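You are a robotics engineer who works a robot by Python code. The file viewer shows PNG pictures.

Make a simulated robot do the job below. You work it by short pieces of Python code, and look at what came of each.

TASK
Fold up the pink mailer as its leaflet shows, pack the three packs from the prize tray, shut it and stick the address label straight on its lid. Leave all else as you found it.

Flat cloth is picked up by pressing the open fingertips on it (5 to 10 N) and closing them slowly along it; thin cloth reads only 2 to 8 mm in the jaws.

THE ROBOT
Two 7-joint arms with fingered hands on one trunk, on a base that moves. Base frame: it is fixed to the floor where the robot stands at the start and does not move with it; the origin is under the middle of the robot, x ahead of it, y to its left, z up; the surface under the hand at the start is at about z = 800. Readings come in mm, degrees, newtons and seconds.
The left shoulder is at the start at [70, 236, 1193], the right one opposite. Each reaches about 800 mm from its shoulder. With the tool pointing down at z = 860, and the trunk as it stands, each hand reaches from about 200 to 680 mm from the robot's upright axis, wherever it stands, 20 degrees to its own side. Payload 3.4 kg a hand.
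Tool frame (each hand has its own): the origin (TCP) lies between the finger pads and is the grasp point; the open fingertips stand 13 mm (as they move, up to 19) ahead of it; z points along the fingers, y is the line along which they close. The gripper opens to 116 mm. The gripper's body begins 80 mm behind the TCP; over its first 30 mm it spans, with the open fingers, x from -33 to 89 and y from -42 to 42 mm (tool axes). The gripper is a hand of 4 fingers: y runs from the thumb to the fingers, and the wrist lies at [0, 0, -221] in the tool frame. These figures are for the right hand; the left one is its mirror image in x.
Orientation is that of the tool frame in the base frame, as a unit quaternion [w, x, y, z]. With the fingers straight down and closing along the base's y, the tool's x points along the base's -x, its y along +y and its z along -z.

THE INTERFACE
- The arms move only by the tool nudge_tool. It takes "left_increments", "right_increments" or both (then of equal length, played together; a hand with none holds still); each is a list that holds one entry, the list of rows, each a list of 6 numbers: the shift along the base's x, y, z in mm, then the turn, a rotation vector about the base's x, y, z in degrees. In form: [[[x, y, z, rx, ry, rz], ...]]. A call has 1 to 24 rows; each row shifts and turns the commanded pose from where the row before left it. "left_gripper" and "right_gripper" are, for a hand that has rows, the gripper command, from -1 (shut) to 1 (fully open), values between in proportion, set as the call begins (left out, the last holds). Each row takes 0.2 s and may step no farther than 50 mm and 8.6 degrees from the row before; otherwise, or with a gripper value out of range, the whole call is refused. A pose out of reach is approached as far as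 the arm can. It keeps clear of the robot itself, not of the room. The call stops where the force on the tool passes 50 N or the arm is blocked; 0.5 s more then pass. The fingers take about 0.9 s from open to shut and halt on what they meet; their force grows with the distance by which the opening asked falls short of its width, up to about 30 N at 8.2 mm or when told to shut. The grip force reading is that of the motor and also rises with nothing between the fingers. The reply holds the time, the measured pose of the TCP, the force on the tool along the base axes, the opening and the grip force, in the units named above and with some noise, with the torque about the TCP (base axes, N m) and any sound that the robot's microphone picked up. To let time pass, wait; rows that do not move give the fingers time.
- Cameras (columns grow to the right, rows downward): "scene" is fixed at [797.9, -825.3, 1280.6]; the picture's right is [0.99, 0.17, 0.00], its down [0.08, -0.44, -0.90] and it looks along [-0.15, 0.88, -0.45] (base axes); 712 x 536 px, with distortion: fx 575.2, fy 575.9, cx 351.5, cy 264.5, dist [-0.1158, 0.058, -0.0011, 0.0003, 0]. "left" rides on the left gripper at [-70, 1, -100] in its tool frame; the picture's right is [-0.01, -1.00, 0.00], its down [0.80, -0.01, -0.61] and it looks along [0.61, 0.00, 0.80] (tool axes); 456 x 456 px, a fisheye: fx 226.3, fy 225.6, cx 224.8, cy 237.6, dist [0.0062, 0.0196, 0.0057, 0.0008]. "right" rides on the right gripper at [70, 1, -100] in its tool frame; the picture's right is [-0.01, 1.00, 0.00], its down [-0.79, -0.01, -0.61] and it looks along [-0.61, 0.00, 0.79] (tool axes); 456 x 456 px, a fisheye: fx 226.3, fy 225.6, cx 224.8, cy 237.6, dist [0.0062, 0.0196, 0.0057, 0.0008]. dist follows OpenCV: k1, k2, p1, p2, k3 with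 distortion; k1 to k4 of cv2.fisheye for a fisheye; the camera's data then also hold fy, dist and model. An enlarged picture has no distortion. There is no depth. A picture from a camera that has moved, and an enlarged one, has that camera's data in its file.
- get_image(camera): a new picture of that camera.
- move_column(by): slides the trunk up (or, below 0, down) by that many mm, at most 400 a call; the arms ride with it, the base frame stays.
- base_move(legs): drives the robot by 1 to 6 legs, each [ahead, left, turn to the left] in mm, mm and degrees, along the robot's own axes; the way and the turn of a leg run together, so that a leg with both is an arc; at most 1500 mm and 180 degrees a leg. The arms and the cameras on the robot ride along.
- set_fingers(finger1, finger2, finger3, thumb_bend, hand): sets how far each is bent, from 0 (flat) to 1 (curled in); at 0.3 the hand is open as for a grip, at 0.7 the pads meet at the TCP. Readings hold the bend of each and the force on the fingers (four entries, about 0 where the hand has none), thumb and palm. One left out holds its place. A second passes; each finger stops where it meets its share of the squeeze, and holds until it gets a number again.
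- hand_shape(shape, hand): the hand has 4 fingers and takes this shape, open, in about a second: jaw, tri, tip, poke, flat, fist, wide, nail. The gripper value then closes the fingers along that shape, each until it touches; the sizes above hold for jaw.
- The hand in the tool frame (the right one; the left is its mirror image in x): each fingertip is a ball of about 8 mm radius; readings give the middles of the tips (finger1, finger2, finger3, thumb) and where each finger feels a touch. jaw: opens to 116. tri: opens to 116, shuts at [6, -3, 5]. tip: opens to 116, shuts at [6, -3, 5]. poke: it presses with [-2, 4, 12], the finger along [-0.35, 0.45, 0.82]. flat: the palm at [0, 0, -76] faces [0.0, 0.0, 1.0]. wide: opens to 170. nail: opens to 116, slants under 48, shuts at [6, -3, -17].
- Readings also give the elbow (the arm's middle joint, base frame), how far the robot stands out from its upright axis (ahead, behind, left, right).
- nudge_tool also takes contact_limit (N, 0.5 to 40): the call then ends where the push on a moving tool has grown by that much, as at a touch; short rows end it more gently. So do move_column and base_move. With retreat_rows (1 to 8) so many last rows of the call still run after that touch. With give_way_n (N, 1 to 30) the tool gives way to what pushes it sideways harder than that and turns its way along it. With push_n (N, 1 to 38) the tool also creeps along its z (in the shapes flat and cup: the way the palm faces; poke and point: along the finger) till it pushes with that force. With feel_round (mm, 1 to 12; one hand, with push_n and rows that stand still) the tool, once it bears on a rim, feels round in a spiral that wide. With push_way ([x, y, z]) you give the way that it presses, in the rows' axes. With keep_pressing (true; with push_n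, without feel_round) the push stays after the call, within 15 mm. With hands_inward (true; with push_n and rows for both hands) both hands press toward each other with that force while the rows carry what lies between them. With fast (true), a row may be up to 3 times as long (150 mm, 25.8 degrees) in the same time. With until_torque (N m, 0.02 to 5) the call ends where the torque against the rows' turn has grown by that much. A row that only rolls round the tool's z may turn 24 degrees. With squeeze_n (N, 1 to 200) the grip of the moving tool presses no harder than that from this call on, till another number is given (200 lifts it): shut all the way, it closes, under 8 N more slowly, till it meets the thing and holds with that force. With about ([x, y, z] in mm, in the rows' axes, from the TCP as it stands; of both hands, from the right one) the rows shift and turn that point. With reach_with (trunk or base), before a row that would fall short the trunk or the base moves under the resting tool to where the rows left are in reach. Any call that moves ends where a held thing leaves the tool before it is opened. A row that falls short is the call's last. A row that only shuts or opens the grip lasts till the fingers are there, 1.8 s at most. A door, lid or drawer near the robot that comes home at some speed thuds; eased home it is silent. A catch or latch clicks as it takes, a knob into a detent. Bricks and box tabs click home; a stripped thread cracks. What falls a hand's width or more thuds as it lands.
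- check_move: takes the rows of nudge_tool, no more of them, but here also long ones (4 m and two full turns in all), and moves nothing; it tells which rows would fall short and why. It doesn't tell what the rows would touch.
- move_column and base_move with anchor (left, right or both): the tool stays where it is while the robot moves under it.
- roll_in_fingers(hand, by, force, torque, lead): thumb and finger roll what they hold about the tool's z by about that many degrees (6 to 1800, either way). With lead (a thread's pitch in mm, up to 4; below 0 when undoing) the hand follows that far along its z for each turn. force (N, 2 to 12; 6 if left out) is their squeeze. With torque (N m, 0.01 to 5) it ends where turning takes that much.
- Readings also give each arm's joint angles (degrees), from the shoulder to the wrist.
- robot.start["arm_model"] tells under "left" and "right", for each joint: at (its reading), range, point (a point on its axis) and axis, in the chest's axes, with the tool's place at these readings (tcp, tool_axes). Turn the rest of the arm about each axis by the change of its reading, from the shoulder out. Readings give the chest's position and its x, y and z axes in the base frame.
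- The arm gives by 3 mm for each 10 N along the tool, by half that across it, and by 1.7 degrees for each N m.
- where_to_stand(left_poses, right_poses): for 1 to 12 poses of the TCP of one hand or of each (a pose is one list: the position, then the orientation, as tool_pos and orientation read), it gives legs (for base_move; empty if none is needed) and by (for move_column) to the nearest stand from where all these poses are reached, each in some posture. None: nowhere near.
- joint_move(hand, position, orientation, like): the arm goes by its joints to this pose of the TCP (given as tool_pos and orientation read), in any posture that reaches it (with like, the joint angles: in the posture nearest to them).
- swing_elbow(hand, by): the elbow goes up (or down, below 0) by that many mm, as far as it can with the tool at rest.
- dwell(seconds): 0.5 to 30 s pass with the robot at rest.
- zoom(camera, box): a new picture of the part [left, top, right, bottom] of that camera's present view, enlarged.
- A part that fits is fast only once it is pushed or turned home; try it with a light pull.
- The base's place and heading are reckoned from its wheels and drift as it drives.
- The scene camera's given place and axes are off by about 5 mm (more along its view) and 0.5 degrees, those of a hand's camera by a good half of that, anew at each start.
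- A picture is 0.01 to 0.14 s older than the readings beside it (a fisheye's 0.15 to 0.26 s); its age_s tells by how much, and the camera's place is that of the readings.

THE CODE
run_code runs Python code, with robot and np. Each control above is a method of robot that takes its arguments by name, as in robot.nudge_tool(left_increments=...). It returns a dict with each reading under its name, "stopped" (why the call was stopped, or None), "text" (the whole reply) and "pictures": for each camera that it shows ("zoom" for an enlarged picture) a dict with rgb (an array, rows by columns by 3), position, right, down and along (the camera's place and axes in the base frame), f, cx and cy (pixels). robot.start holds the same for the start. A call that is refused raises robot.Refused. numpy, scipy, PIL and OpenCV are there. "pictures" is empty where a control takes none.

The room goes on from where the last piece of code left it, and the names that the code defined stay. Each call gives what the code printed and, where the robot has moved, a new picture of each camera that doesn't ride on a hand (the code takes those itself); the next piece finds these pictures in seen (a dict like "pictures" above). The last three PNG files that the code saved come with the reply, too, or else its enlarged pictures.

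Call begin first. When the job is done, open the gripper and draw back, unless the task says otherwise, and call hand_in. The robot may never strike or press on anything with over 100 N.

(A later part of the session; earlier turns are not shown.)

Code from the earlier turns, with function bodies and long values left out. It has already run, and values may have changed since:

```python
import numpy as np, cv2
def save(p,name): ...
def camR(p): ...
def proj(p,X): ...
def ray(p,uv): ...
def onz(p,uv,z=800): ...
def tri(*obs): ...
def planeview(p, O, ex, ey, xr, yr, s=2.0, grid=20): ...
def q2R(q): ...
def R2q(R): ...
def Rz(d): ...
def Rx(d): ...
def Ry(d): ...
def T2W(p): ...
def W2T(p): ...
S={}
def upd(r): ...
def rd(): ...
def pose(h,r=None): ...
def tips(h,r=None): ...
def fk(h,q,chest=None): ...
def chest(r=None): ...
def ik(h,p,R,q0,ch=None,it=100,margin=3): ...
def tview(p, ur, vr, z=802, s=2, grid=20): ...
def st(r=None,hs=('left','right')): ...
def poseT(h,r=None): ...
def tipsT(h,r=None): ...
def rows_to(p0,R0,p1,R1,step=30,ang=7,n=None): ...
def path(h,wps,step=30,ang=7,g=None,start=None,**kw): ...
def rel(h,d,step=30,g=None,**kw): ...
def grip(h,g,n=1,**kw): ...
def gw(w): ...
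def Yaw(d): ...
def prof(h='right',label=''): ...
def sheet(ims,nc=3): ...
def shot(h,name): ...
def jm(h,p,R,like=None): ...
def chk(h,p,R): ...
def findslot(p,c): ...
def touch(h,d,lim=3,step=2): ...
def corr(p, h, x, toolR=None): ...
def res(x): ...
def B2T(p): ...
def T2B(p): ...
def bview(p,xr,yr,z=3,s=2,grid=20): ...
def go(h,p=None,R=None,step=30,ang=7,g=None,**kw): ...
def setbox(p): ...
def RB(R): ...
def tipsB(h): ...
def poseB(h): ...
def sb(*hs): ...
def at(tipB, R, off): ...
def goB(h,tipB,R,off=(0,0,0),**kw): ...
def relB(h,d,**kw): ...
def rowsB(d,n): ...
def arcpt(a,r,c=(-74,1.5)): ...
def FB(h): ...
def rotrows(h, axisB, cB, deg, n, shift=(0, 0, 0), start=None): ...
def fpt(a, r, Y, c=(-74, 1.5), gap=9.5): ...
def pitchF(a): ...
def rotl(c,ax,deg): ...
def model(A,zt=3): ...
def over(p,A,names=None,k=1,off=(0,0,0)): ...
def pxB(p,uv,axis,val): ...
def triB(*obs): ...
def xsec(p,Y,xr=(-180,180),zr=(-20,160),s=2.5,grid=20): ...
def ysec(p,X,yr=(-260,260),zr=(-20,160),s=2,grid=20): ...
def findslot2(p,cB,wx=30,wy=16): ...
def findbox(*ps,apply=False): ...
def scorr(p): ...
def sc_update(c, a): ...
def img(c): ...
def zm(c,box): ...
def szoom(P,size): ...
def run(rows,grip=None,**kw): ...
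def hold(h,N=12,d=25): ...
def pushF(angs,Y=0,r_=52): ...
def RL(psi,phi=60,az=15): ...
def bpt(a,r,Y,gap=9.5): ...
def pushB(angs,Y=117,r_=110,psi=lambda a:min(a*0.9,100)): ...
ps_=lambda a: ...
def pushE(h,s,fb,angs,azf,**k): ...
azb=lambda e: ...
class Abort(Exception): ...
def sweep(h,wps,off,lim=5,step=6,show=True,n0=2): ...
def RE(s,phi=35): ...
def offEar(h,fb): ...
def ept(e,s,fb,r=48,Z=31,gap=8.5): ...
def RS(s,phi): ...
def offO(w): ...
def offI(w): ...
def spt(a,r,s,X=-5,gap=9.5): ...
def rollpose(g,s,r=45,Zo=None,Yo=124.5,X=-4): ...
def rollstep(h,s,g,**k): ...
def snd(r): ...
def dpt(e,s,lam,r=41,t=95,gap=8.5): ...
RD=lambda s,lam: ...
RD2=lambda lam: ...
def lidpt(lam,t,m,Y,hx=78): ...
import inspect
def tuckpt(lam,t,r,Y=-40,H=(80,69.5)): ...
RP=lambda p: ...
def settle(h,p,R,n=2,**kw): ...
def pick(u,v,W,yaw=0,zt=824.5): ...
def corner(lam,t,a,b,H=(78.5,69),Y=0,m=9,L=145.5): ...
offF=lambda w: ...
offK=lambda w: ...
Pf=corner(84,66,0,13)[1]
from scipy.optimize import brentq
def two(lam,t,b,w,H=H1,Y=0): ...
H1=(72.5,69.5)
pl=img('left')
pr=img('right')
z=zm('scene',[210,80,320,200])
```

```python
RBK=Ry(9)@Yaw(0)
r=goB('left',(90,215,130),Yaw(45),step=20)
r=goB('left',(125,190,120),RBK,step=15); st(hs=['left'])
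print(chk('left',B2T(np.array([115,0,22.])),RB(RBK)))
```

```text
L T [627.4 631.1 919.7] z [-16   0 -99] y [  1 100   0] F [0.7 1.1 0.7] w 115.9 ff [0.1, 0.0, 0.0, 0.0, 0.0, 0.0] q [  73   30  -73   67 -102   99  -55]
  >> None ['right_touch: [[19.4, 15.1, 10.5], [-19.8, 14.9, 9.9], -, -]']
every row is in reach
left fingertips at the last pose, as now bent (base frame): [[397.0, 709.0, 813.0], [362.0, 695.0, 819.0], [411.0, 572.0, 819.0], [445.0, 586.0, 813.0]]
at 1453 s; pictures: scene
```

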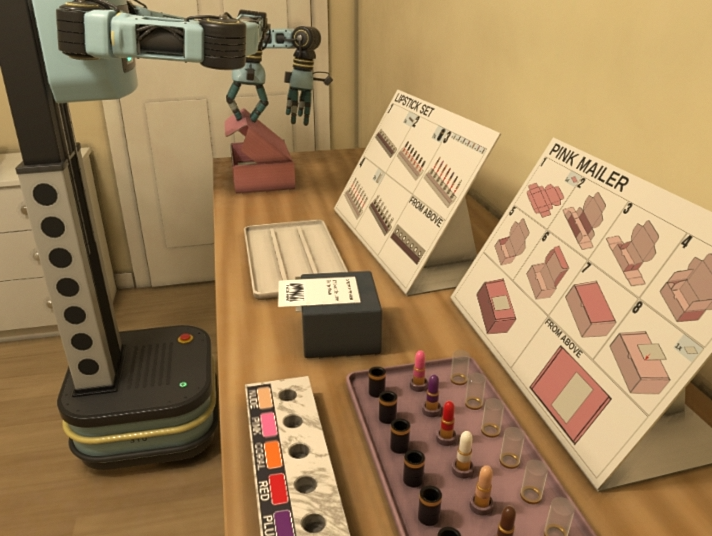

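```python
r=goB('left',(122,120,50),RBK,step=15)
r=goB('left',(120,22,30),RBK,step=12,contact_limit=3); rd(); sb('left','right')
r=goB('left',(109,22,23),RBK,step=3,contact_limit=2); rd(); sb('left','right')
print(W2T(np.array(S['r']['left_elbow'])) if 'left_elbow' in S['r'] else [k for k in S['r'].keys()])
pl=img('left'); save(pl,'l.png'); save(bview(pl,(20,160),(-130,130),z=3,s=3),'b.png')
z=zm('scene',[210,70,340,200]); save(xsec(z,-44,xr=(-110,160),zr=(-10,260),s=2.7),'x.png')
```

```text
L B [120.5  21.9  29.6] z [-16   0 -99] F [-0.5  0.7  1. ] w 115.9 ff [0.1, 0.1, 0.1, 0.0, 0.0] tips [[138, 88, 21], [100, 88, 27], [100, -44, 27], [137, -44, 23]]
R B [-30.3  -0.5 170.7] z [-14   0 -99] F [-1.7 -0.1  1. ] w 21.8 ff [0.8, 1.0, 0.0, 0.0, 0.1] tips [[-49, -19, 169], [-50, 18, 169], [-12, 18, 163], [-13, -20, 163]]
L B [109.8  22.   23.9] z [-15   0 -99] F [-1.1  0.2 -0.4] w 115.9 ff [0.0, 0.1, 0.0, 0.0, 0.0] tips [[128, 88, 16], [89, 88, 22], [90, -44, 21], [127, -44, 17]]
R B [-30.4  -0.4 170.7] z [-14   0 -99] F [-0.3  0.6  1.6] w 22.1 ff [1.0, 0.9, 0.1, 0.1, 0.0] tips [[-49, -19, 169], [-49, 18, 170], [-12, 18, 163], [-13, -20, 163]]
[ 406.9  646.7 1103.5]
at 1462 s; pictures: scene, l.png, b.png, x.png
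```

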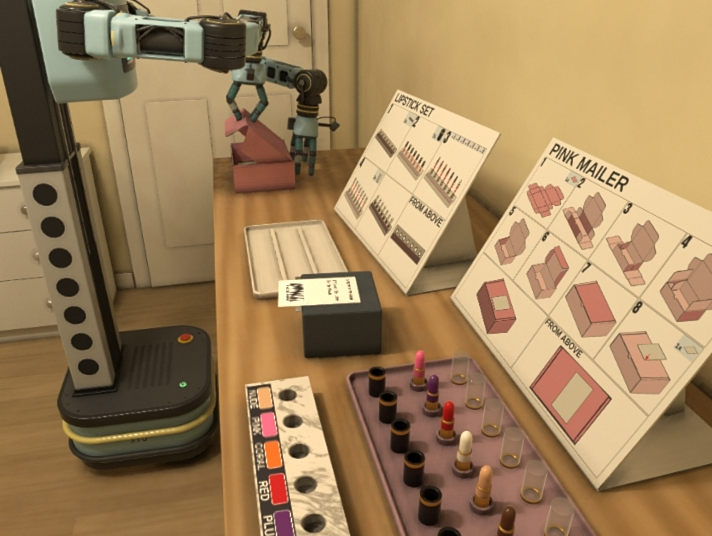

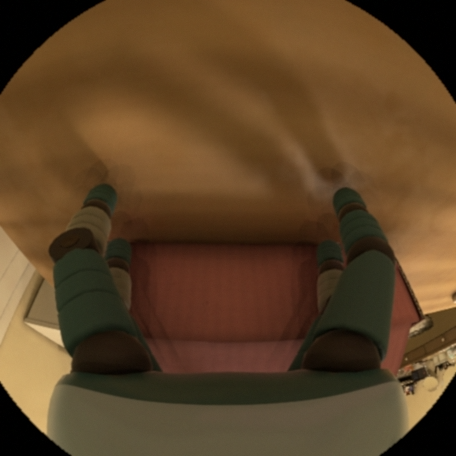

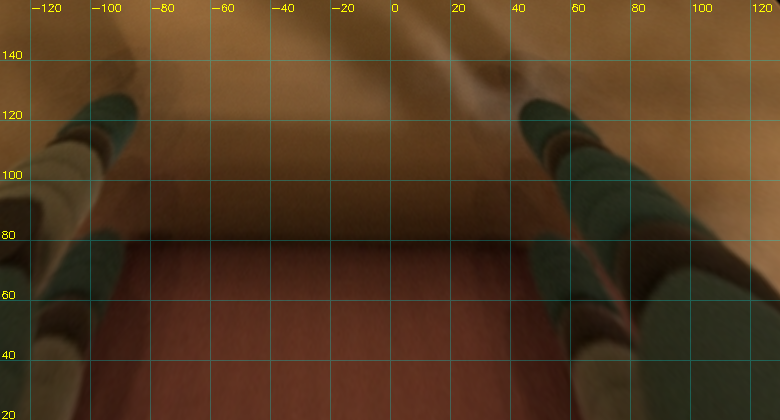

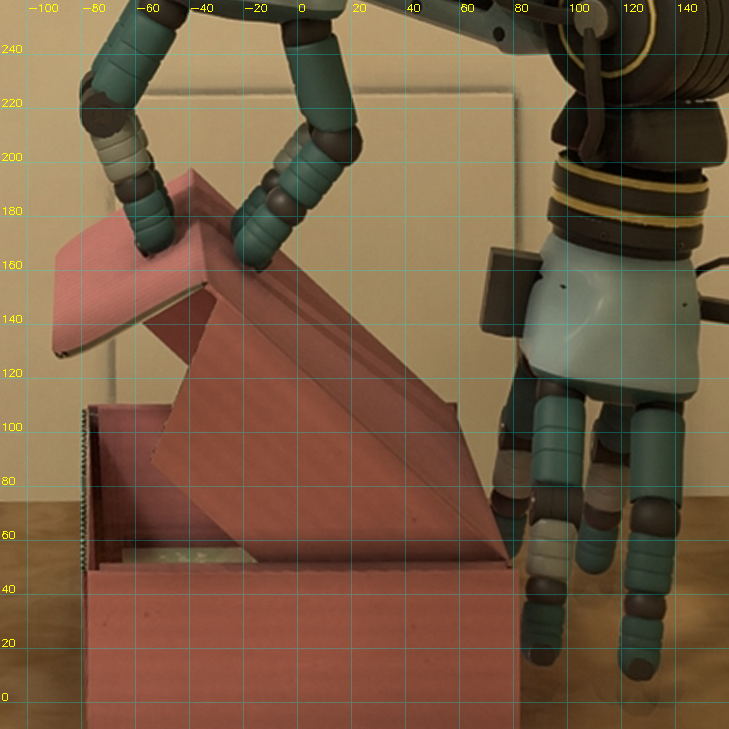

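```python
r=relB('left',(-4.5,0,0),step=1.5,contact_limit=1.5); rd(); sb('left')
def twoA(lam,t,a,w,H):
    b=brentq(lambda b: np.linalg.norm(np.subtract(*corner(lam,t,a,b,H=H)[:2]))-(w+16),0,90)
    Pt,Pf,C,E=corner(lam,t,a,b,H=H)
    return round(b,1),round(np.degrees(np.arctan2(Pt[2]-Pf[2],Pt[0]-Pf[0])),1),Pt.round(1),Pf.round(1),E.round(1)
for l,t in [(144,66),(144,75),(146,85),(148,95),(150,102),(153,103),(156,103),(158,102),(160,100),(162,98)]:
    print(l,t,twoA(l,t,22,38,(75,69.5)))
r=sweep('right',[('l143',corner(143,72,22,0,H=H1)[0],RP(-8))],offK(22),lim=8,step=3)
Pt=corner(143,72,22,0,H=H1)[0]
for w in [27,32,38]:
    r=goB('right',Pt,RP(-8+(w-22)*0.5),off=offK(w),g=gw(w),step=2,ang=2); rd()
sb('right')
z=zm('scene',[210,80,320,200]); save(xsec(z,-104,xr=(-130,120),zr=(-10,240),s=3),'x.png')
save(img('right'),'r.png')
```

```text
L B [104.3  20.1  22.8] z [-15   0 -99] F [0.1 0.2 0.1] w 115.9 ff [0.1, 0.0, 0.0, 0.0, 0.1] tips [[122, 86, 15], [84, 86, 21], [84, -46, 20], [121, -46, 16]]
144 66 (30.5, np.float64(1.9), array([-19.6,   0. , 149.4]), array([-73.6,   0. , 147.6]), array([-96.4,   0. , 124. ]))
144 75 (31.8, np.float64(7.9), array([-19.6,   0. , 149.4]), array([-73.1,   0. , 142. ]), array([-90.9,   0. , 116. ]))
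146 85 (33.9, np.float64(17.1), array([-22.4,   0. , 146. ]), array([-74. ,   0. , 130.2]), array([-84.6,   0. , 102.7]))
148 95 (36.7, np.float64(27.1), array([-25. ,   0. , 142.6]), array([-73.1,   0. , 118. ]), array([-76.5,   0. ,  91.4]))
150 102 (39.0, np.float64(35.1), array([-27.5,   0. , 139. ]), array([-71.6,   0. , 108. ]), array([-70.2,   0. ,  83.3]))
153 103 (39.3, np.float64(39.0), array([-31. ,   0. , 133.6]), array([-72.9,   0. ,  99.6]), array([-69.6,   0. ,  75.4]))
156 103 (39.3, np.float64(42.0), array([-34.2,   0. , 128. ]), array([-74.3,   0. ,  91.8]), array([-69.8,   0. ,  67.8]))
158 102 (39.0, np.float64(43.1), array([-36.1,   0. , 124.1]), array([-75.5,   0. ,  87.2]), array([-70.7,   0. ,  62.9]))
160 100 (38.3, np.float64(43.4), array([-38. ,   0. , 120.2]), array([-77.2,   0. ,  83.1]), array([-72.5,   0. ,  58.2]))
162 98 (37.6, np.float64(43.6), array([-39.7,   0. , 116.2]), array([-78.8,   0. ,  79. ]), array([-74.1,   0. ,  53.4]))
l143 F [-1.6  1.2  2.7] at [-20.4   0.3 148.9] ff [1.8, 1.4, 0.4, 0.0, 0.9] 
R B [-46.6  -1.6 156.4] z [   0   -1 -100] F [0.7 1.5 1.1] w 37.8 ff [0.0, 0.1, 0.4, 0.1, 0.4] tips [[-73, -21, 151], [-73, 17, 151], [-19, 17, 152], [-20, -20, 151]]
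at 1471 s; pictures: scene, x.png, r.png
```

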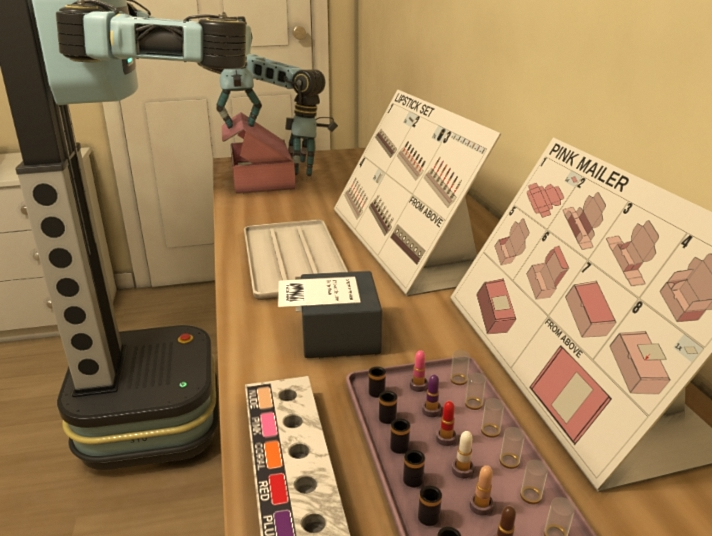

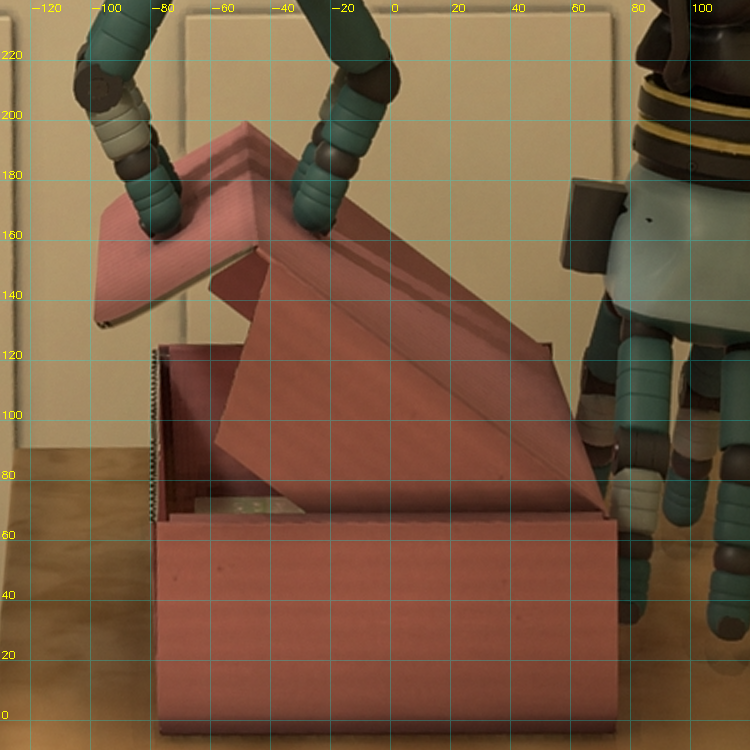

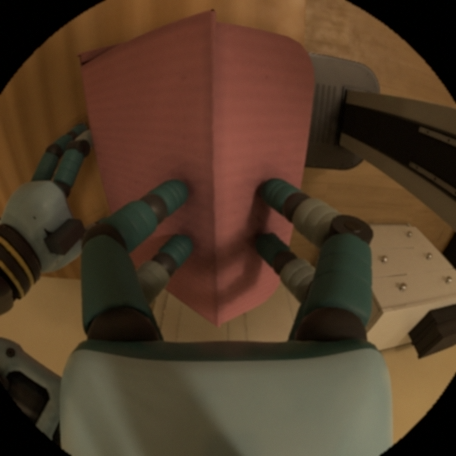

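```python
def cup(lst,H,a=22,w=38,lim=9):
    wps=[]
    for l,t in lst:
        b,p,Pt,Pf,E=twoA(l,t,a,w,H); wps.append(('l%g t%g'%(l,t),Pt,RP(p)))
    return sweep('right',wps,offK(w),lim=lim,step=3)
r=cup([(144,75)],(73,69.5)); r=cup([(146,85)],(75,69.5)); r=cup([(149,94)],(77,69.5))
sb('left','right')
z=zm('scene',[215,105,305,200]); save(xsec(z,-100,xr=(-120,100),zr=(20,180),s=3.5,grid=10),'x.png')
save(img('right'),'r.png')
```

```text
l144 t75 F [-0.9  0.2  0.1] at [-22.6   1.5 148.9] ff [1.2, 0.3, 0.0, 0.0, 0.1] 
l146 t85 F [-2.1  0.3  2.4] at [-22.3  -0.3 146. ] ff [1.0, 0.9, 0.0, 0.0, 0.0] 
l149 t94 F [-2.9 -0.1 -0.1] at [-25.   -2.  140.6] ff [1.2, 1.7, 0.1, 0.1, 0.0] 
L B [104.4  20.2  22.9] z [-15   0 -99] F [ 1.4  0.5 -0.1] w 115.9 ff [0.1, 0.6, 0.8, 0.0, 0.0] tips [[122, 86, 15], [84, 86, 21], [84, -46, 20], [121, -46, 16]]
R B [-51.2  -2.  132.6] z [ 46  -1 -89] F [-2.9 -0.1 -0.1] w 37.6 ff [1.2, 1.7, 0.1, 0.1, 0.0] tips [[-73, -21, 117], [-74, 16, 117], [-26, 17, 141], [-25, -20, 140]]
at 1477 s; pictures: scene, x.png, r.png
```

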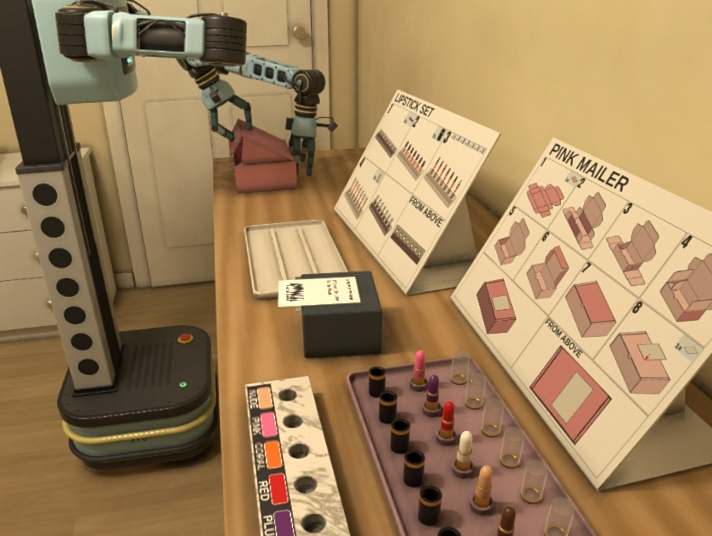

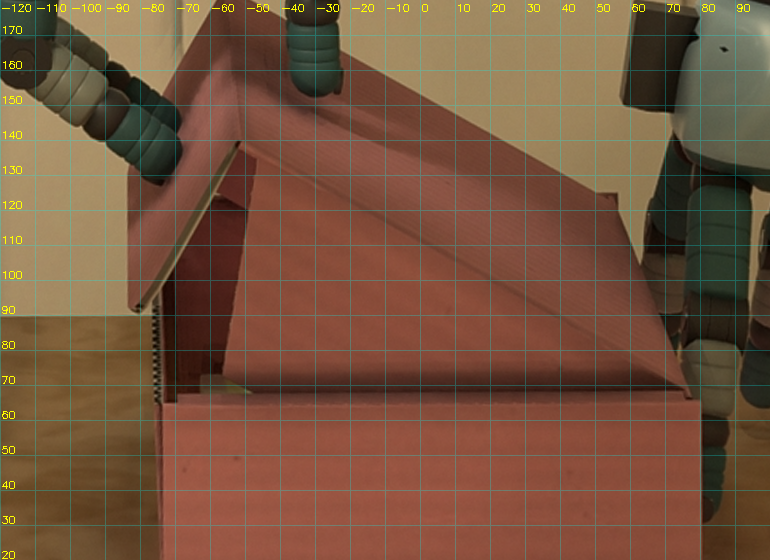

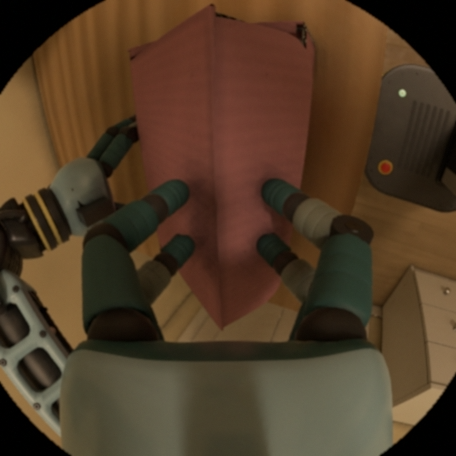

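```python
r=cup([(151,99)],(77.5,69)); r=cup([(152.5,103)],(77.5,69))
sb('left','right')
z=zm('scene',[215,115,305,200]); save(xsec(z,-100,xr=(-110,100),zr=(30,170),s=3.5,grid=10),'x.png')
save(zm('scene',[220,125,270,175]),'z.png')
save(img('right'),'r.png')
```

```text
l151 t99 F [-3.3 -1.6  1.4] at [-27.2   1.7 137.5] ff [2.1, 1.9, 0.0, 0.0, 0.0] 
l152.5 t103 F [-3.5  1.1  1.7] at [-28.    0.2 133.8] ff [2.3, 2.0, 0.1, 0.0, 0.0] 
L B [104.7  20.4  25. ] z [-15   0 -99] F [3.7 0.3 0.6] w 115.8 ff [0.0, 1.9, 2.2, 0.0, 0.0] tips [[122, 86, 17], [84, 87, 23], [85, -46, 22], [122, -45, 18]]
R B [-52.2   0.1 120.9] z [ 62   0 -78] F [-3.5  1.1  1.7] w 36.9 ff [2.3, 2.0, 0.1, 0.0, 0.0] tips [[-71, -19, 101], [-71, 19, 100], [-29, 20, 134], [-28, -18, 133]]
at 1481 s; pictures: scene, x.png, z.png, r.png
```

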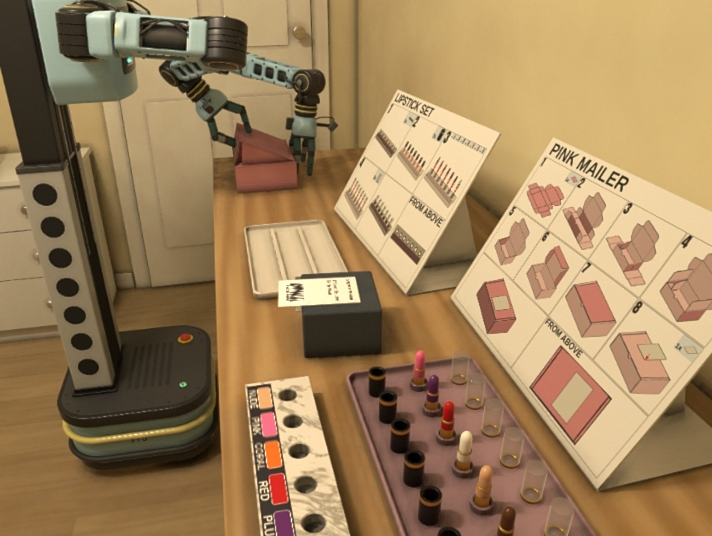

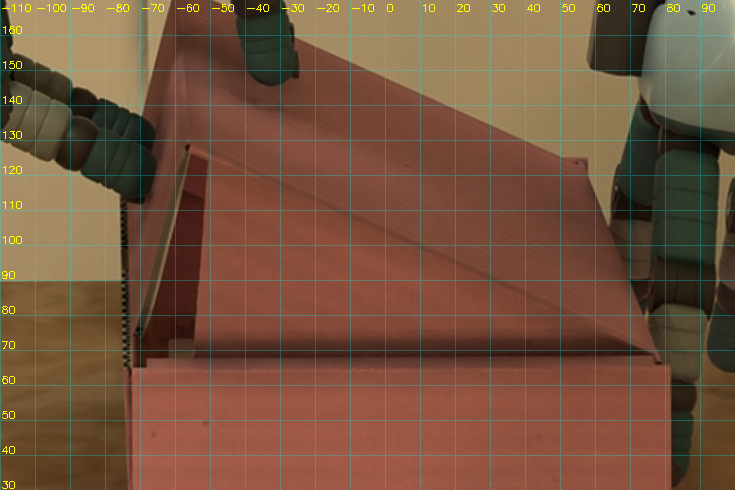

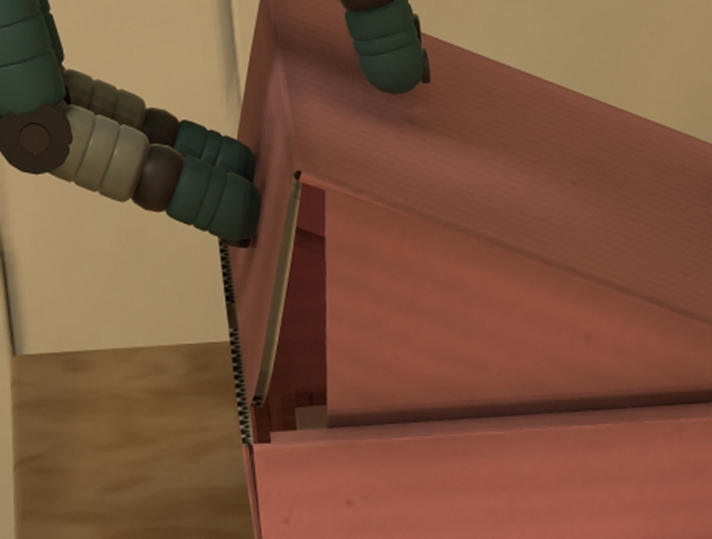

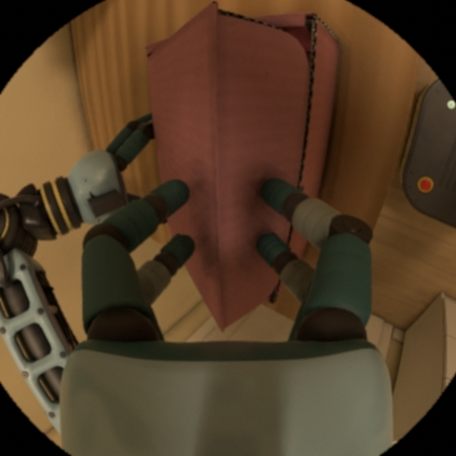

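```python
save(zm('right',[255,10,355,130]),'a.png')
save(zm('right',[255,120,345,220]),'b.png')
save(zm('scene',[228,145,250,172]),'z.png')
```

```text
at 1481 s; pictures: a.png, b.png, z.png
```

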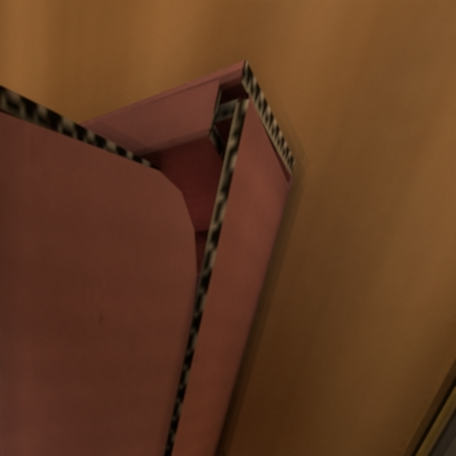

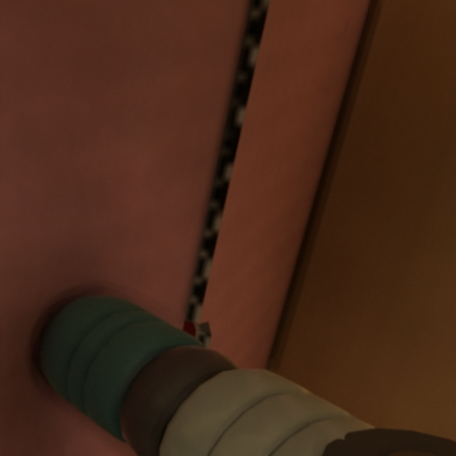

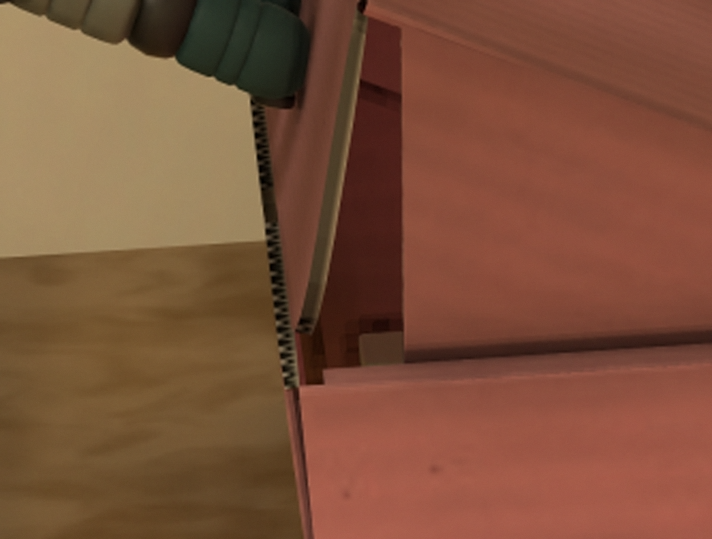

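```python
r=cup([(154,104),(156,103.5),(158,102.5)],(77.5,69),lim=7)
sb('left','right')
save(zm('scene',[220,125,270,175]),'z.png')
save(zm('right',[240,0,370,200]),'a.png')
```

```text
l154 t104 F [-4.4 -0.3  1.6] at [-27.5  -0.6 131.8] ff [2.2, 2.2, 0.1, 0.0, 0.0] 
l156 t103.5 F [-2.4 -0.6  1.7] at [-32.1   1.8 126.5] ff [1.2, 1.6, 0.0, 0.0, 0.0] 
l158 t102.5 F [-1.9 -0.2  1.7] at [-34.5   0.7 124.7] ff [1.3, 0.9, 0.0, 0.0, 0.1] 
L B [104.2  20.4  24.6] z [-15   0 -99] F [ 1.7  0.3 -0.1] w 115.8 ff [0.0, 1.2, 1.3, 0.1, 0.1] tips [[122, 86, 17], [84, 86, 23], [84, -45, 23], [121, -45, 17]]
R B [-57.5   0.8 109.7] z [ 69   0 -72] F [-1.9 -0.2  1.7] w 36.0 ff [1.3, 0.9, 0.0, 0.0, 0.1] tips [[-73, -18, 87], [-74, 20, 88], [-35, 20, 125], [-35, -18, 124]]
at 1486 s; pictures: scene, z.png, a.png
```

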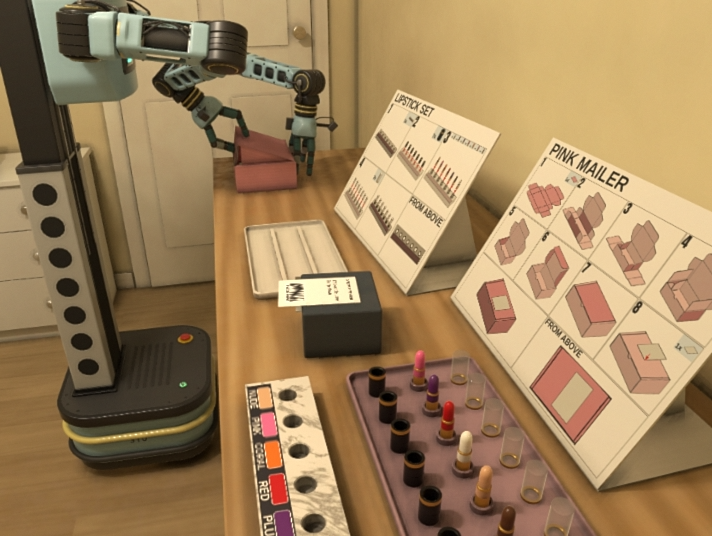

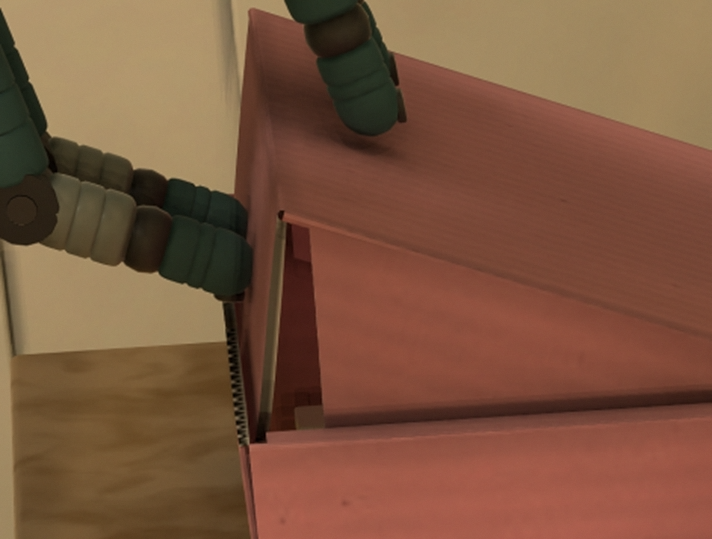

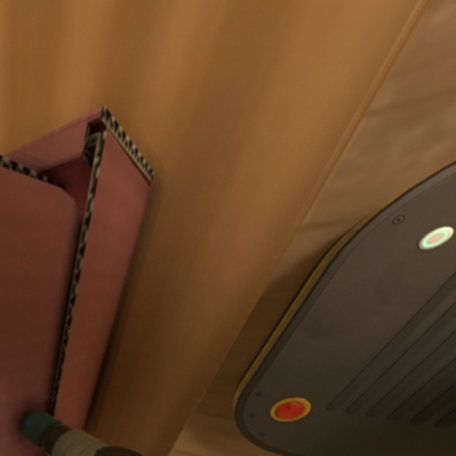

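```python
H2=(77,68.5)
r=sweep('right',[('l%g'%l,corner(l,90,25,0,H=H2)[0],RP(p)) for l,p in [(160.5,40),(162.5,35),(166,22),(169,10),(172,2)]],offK(38),lim=9,step=3)
sb('left','right')
save(zm('scene',[215,120,305,200]),'z.png')
save(img('right'),'a.png')
```

```text
l160.5 F [-2.7 -1.2  2. ] at [-31.8  -0.8 116.7] ff [0.6, 1.5, 0.0, 0.0, 0.1] 
l162.5 F [ 1.9 -0.6  2.2] at [-35.7  -0.4 112.3] ff [0.0, 0.0, 1.0, 0.1, 1.3] 
l166 F [ 1.2 -0.4  2.4] at [-38.4  -0.2 107.7] ff [0.1, 0.0, 0.9, 0.0, 0.6] 
l169 F [0.2 0.1 1.1] at [-38.9  -0.2 100.9] ff [0.0, 0.0, 1.9, 0.0, 0.1] 
l172 F [-0.   1.1  1.2] at [-40.4   0.1  93.9] ff [0.1, 0.1, 0.0, 0.0, 1.6] 
L B [104.3  21.1  22.8] z [-15   1 -99] F [-0.3  0.9 -0.2] w 115.2 ff [0.0, 0.0, 0.0, 0.0, 0.1] tips [[122, 87, 15], [84, 87, 21], [85, -45, 22], [121, -45, 15]]
R B [-67.5   0.3  98. ] z [   3   -1 -100] F [-0.   1.1  1.2] w 38.7 ff [0.1, 0.1, 0.0, 0.0, 1.6] tips [[-94, -19, 92], [-94, 19, 92], [-41, 19, 95], [-41, -19, 94]]
at 1494 s; pictures: scene, z.png, a.png
```

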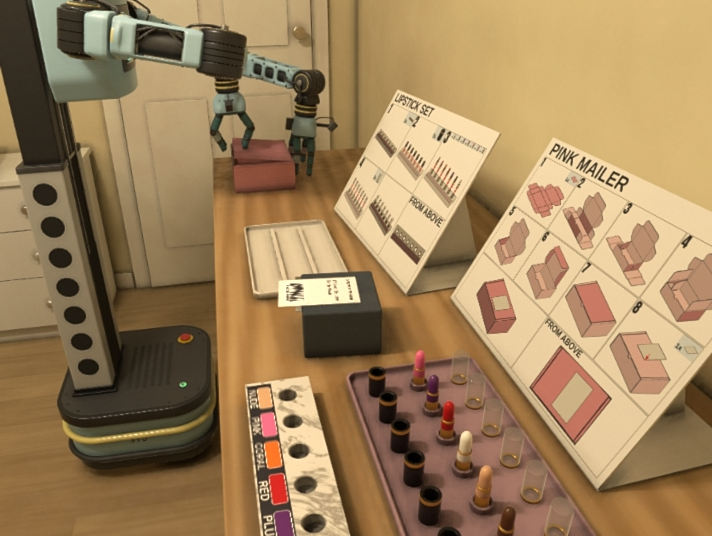

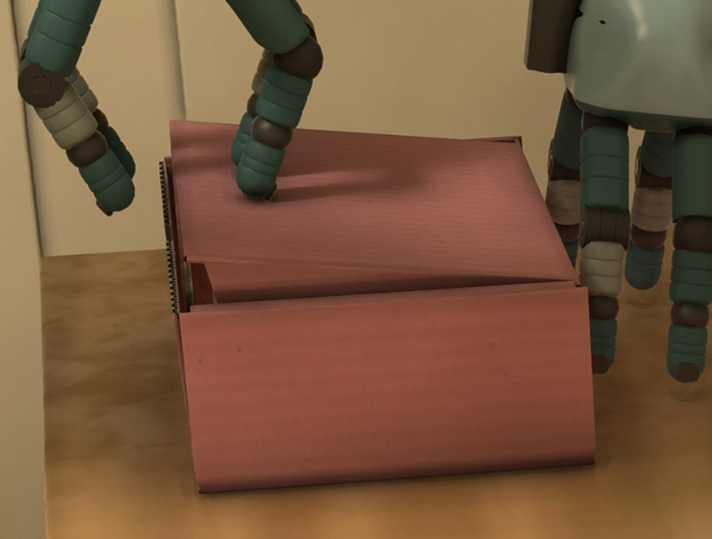

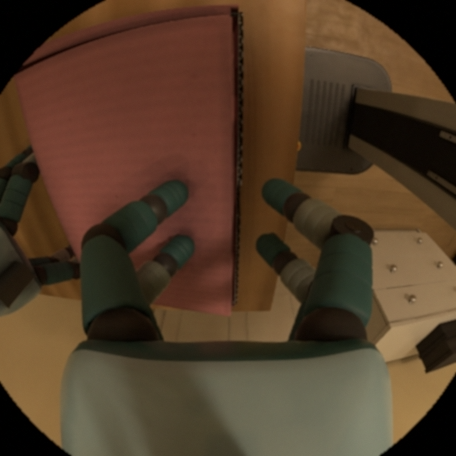

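```python
for zt in [88,84,81,79,77,75,73]:
    r=goB('right',(-43,0,zt),RP(0),off=offK(38),step=2,contact_limit=6); s1=snd(r); r2=rd()
    print(zt,FB('right').round(1),tipsB('right')[2:].round(1).tolist(),s1,snd(r2),r['stopped'] is not None)
    if FB('right')[2]>6 or r['stopped']: break
save(zm('scene',[215,120,305,200]),'z.png')
save(img('right'),'a.png')
```

```text
88 [-0.4 -0.6  0.8] [[-43.4, 19.1, 88.6], [-44.3, -18.3, 87.9]] [] [] False
84 [ 0.4 -0.6  2.4] [[-45.2, 19.1, 83.8], [-43.8, -17.9, 82.0]] [] [] False
81 [-0.   0.2  1.7] [[-43.8, 18.4, 81.9], [-42.8, -20.0, 81.7]] [] [] False
79 [0.3 0.1 1. ] [[-42.4, 19.1, 79.4], [-41.4, -18.1, 79.5]] [] [] False
77 [ 0.1 -0.   0.7] [[-43.9, 19.2, 79.9], [-42.8, -18.6, 78.2]] [] [] False
STOP: stopped in row 3 (right hand): the force on the tool changed by as muc
75 [-0.4 -1.5  3.2] [[-46.2, 19.2, 76.8], [-45.3, -18.2, 75.7]] [] [] True
at 1503 s; pictures: scene, z.png, a.png
```

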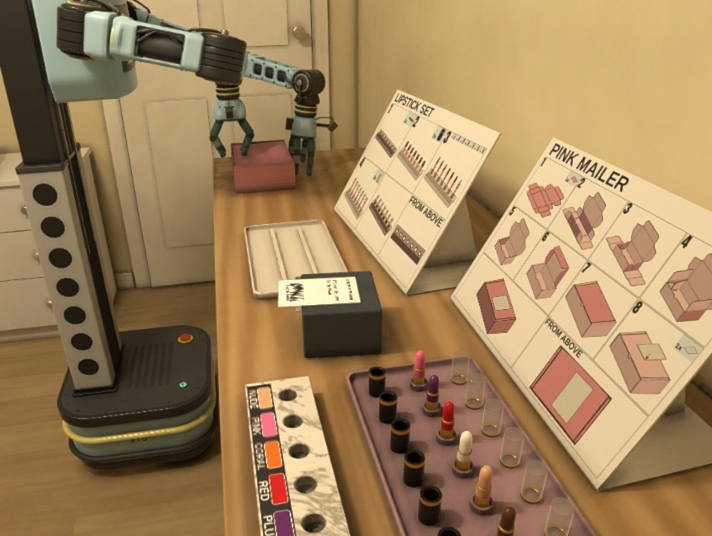

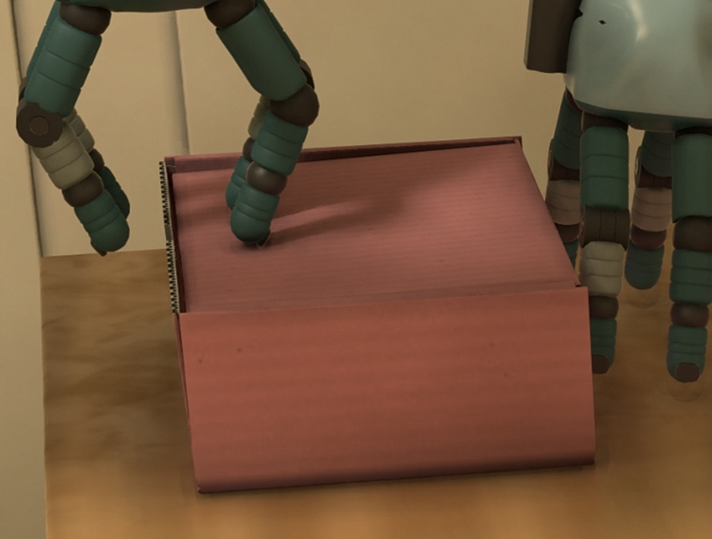

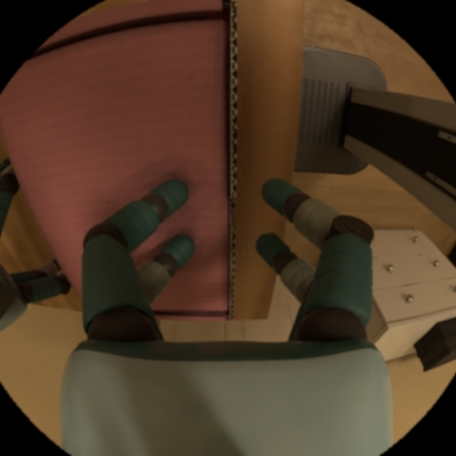

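```python
r=relB('right',(0,0,8),step=2); print(snd(r)); rd()
z0=zm('scene',[220,130,305,200]); save(z0,'z0.png')
r=relB('right',(0,0,50),step=10)
r=relB('left',(15,0,5),step=5); r=relB('left',(0,30,110),step=15)
r=robot.dwell(seconds=15); print(snd(r)); rd()
z1=zm('scene',[220,130,305,200]); save(z1,'z1.png')
save(img('right'),'a.png')
```

```text
[]
[]
at 1526 s; pictures: scene, z0.png, z1.png, a.png
```

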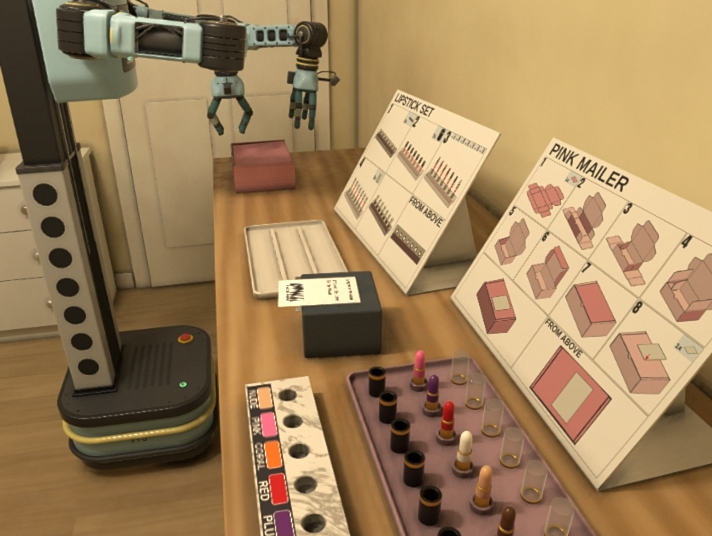

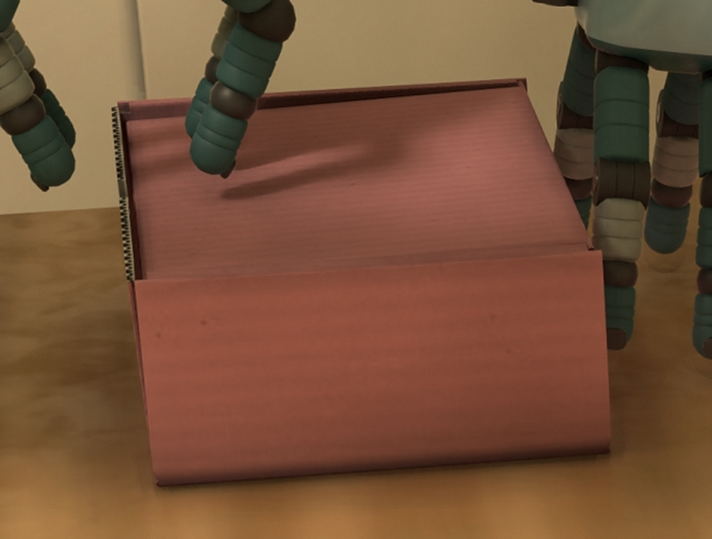

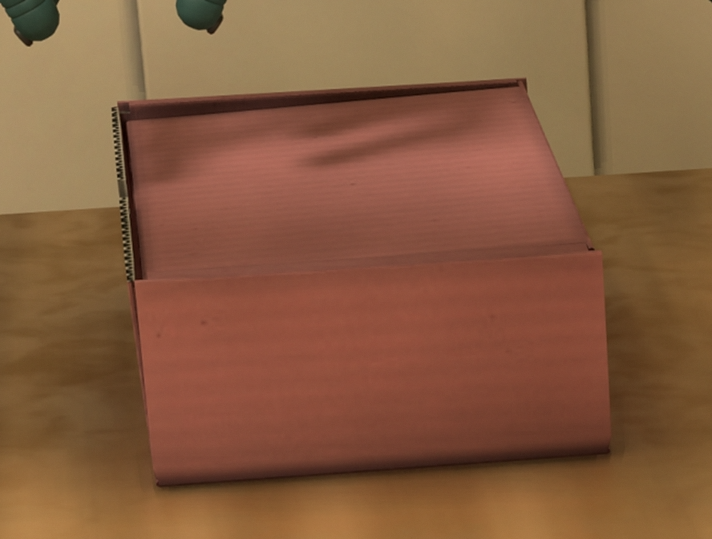

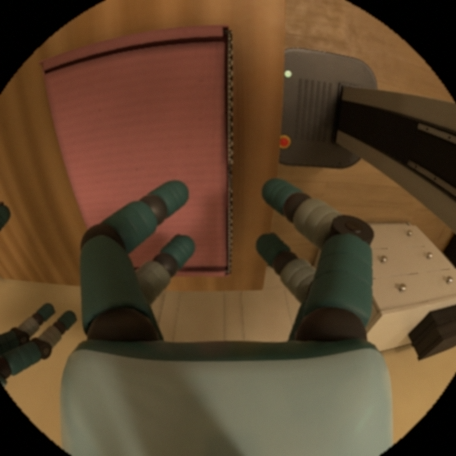

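```python
zl=zm('scene',[270,255,390,365]); save(zl,'z.png')
r=goB('left',(40,230,180),Yaw(0),step=25)
r=go('right',np.array([440,250,1000]),Yaw(45),step=25,g=1)
r=go('right',np.array([440,0,1010]),Yaw(0),step=30)
print(chk('right',np.array([440,-250,1000]),Yaw(0)))
r=go('right',np.array([440,-230,1000]),Yaw(0),step=30); rd(); st(hs=['right'])
pa=img('right'); save(pa,'a.png'); za=zm('right',[20,80,200,260]); save(za,'b.png')
```

```text
every row is in reach
right fingertips at the last pose, as now bent (base frame): [[457.0, -9.0, 994.0], [492.0, 7.0, 993.0], [543.0, -116.0, 994.0], [509.0, -130.0, 995.0]]
R T [ 440.2 -228.4  998.9] z [   0    0 -100] y [  0 100   0] F [ 0.3  0.3 -0.5] w 115.0 ff [0.1, 0.0, 0.0, 0.0, 0.1, 0.0] q [  79   91  -76   68   89  -93 -114]
at 1537 s; pictures: scene, z.png, a.png, b.png
```

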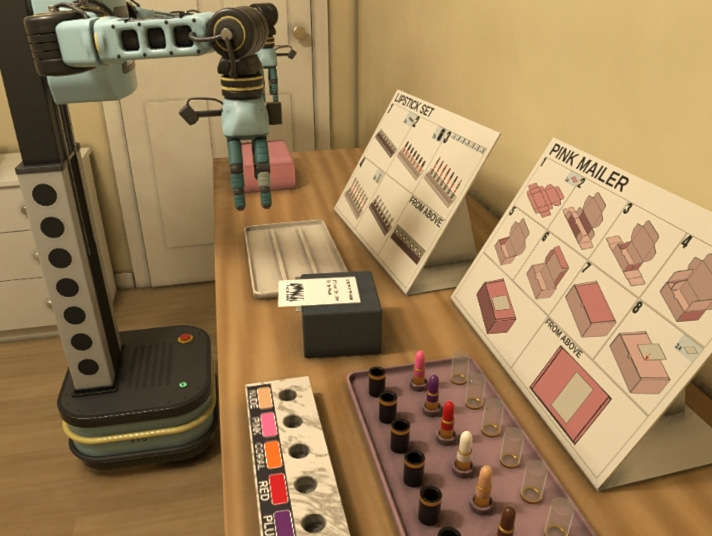

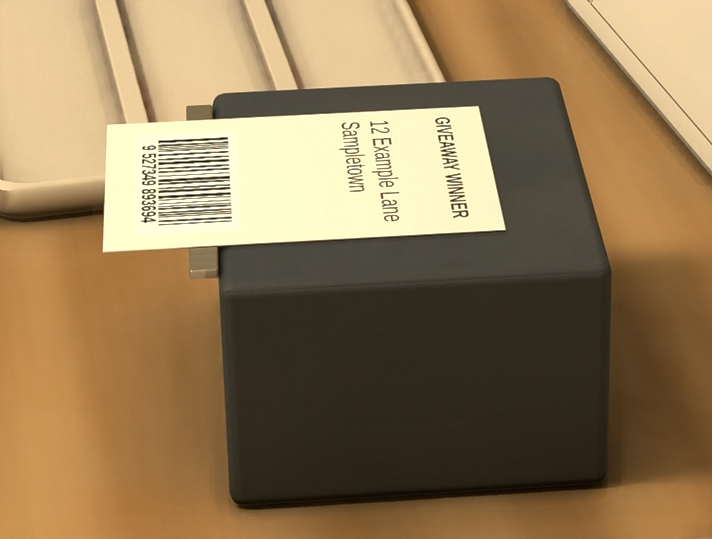

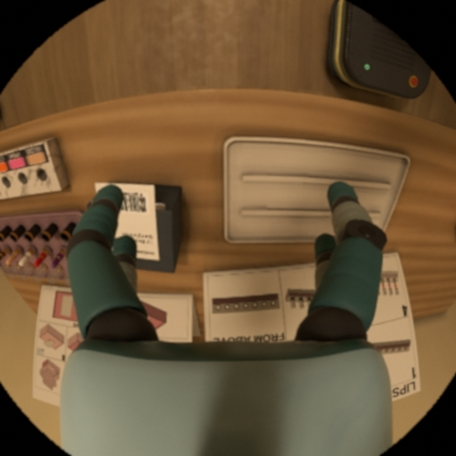

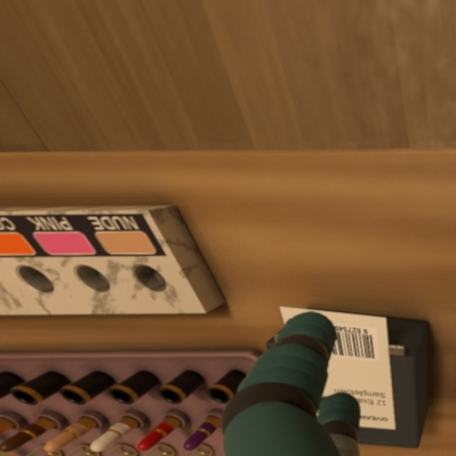

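```python
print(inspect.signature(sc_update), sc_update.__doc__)
r=go('right',np.array([450,-20,1010]),Yaw(0),step=30)
r=go('left',np.array([500,640,1010]),Yaw(0),step=30)
r=robot.base_move(legs=[[-100,0,0],[0,-440,0]]); S['r']=r; print(r['stopped']); print([l for l in r['text'].split('\n') if 'base' in l.lower()][:4])
rd(); st()
```

```text
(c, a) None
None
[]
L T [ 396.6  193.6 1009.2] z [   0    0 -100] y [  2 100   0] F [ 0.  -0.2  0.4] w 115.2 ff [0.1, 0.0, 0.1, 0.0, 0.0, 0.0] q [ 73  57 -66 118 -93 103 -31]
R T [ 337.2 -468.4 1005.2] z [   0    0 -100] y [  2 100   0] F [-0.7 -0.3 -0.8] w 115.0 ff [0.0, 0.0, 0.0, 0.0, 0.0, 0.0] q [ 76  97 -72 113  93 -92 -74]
at 1545 s; pictures: scene
```

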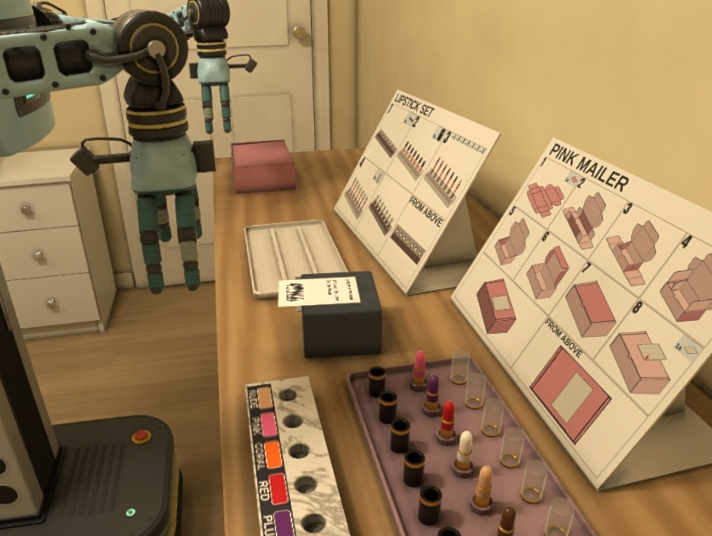

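```python
r=go('right',np.array([470,-400,975]),Yaw(0),step=25); rd(); rd(); st(hs=['right'])
pa=img('right'); save(pa,'a.png'); za=zm('right',[150,90,330,270]); save(za,'za.png')
r=go('right',np.array([410,-345,960]),Yaw(0),step=20); rd(); rd(); st(hs=['right'])
pb=img('right'); zb=zm('right',[110,160,290,340]); save(zb,'zb.png')
```

```text
R T [ 469.2 -399.7  976.7] z [   0    0 -100] y [  0 100   0] F [-0.3  0.7 -0.5] w 115.0 ff [0.1, 0.0, 0.1, 0.0, 0.1, 0.0] q [ 75  65 -72  90  84 -94 -68]
R T [ 410.6 -345.9  956. ] z [   0    0 -100] y [  1 100   0] F [0.5 0.3 0.3] w 115.0 ff [0.0, 0.1, 0.0, 0.0, 0.0, 0.1] q [ 70  72 -72 110  84 -92 -54]
at 1552 s; pictures: scene, a.png, za.png, zb.png
```

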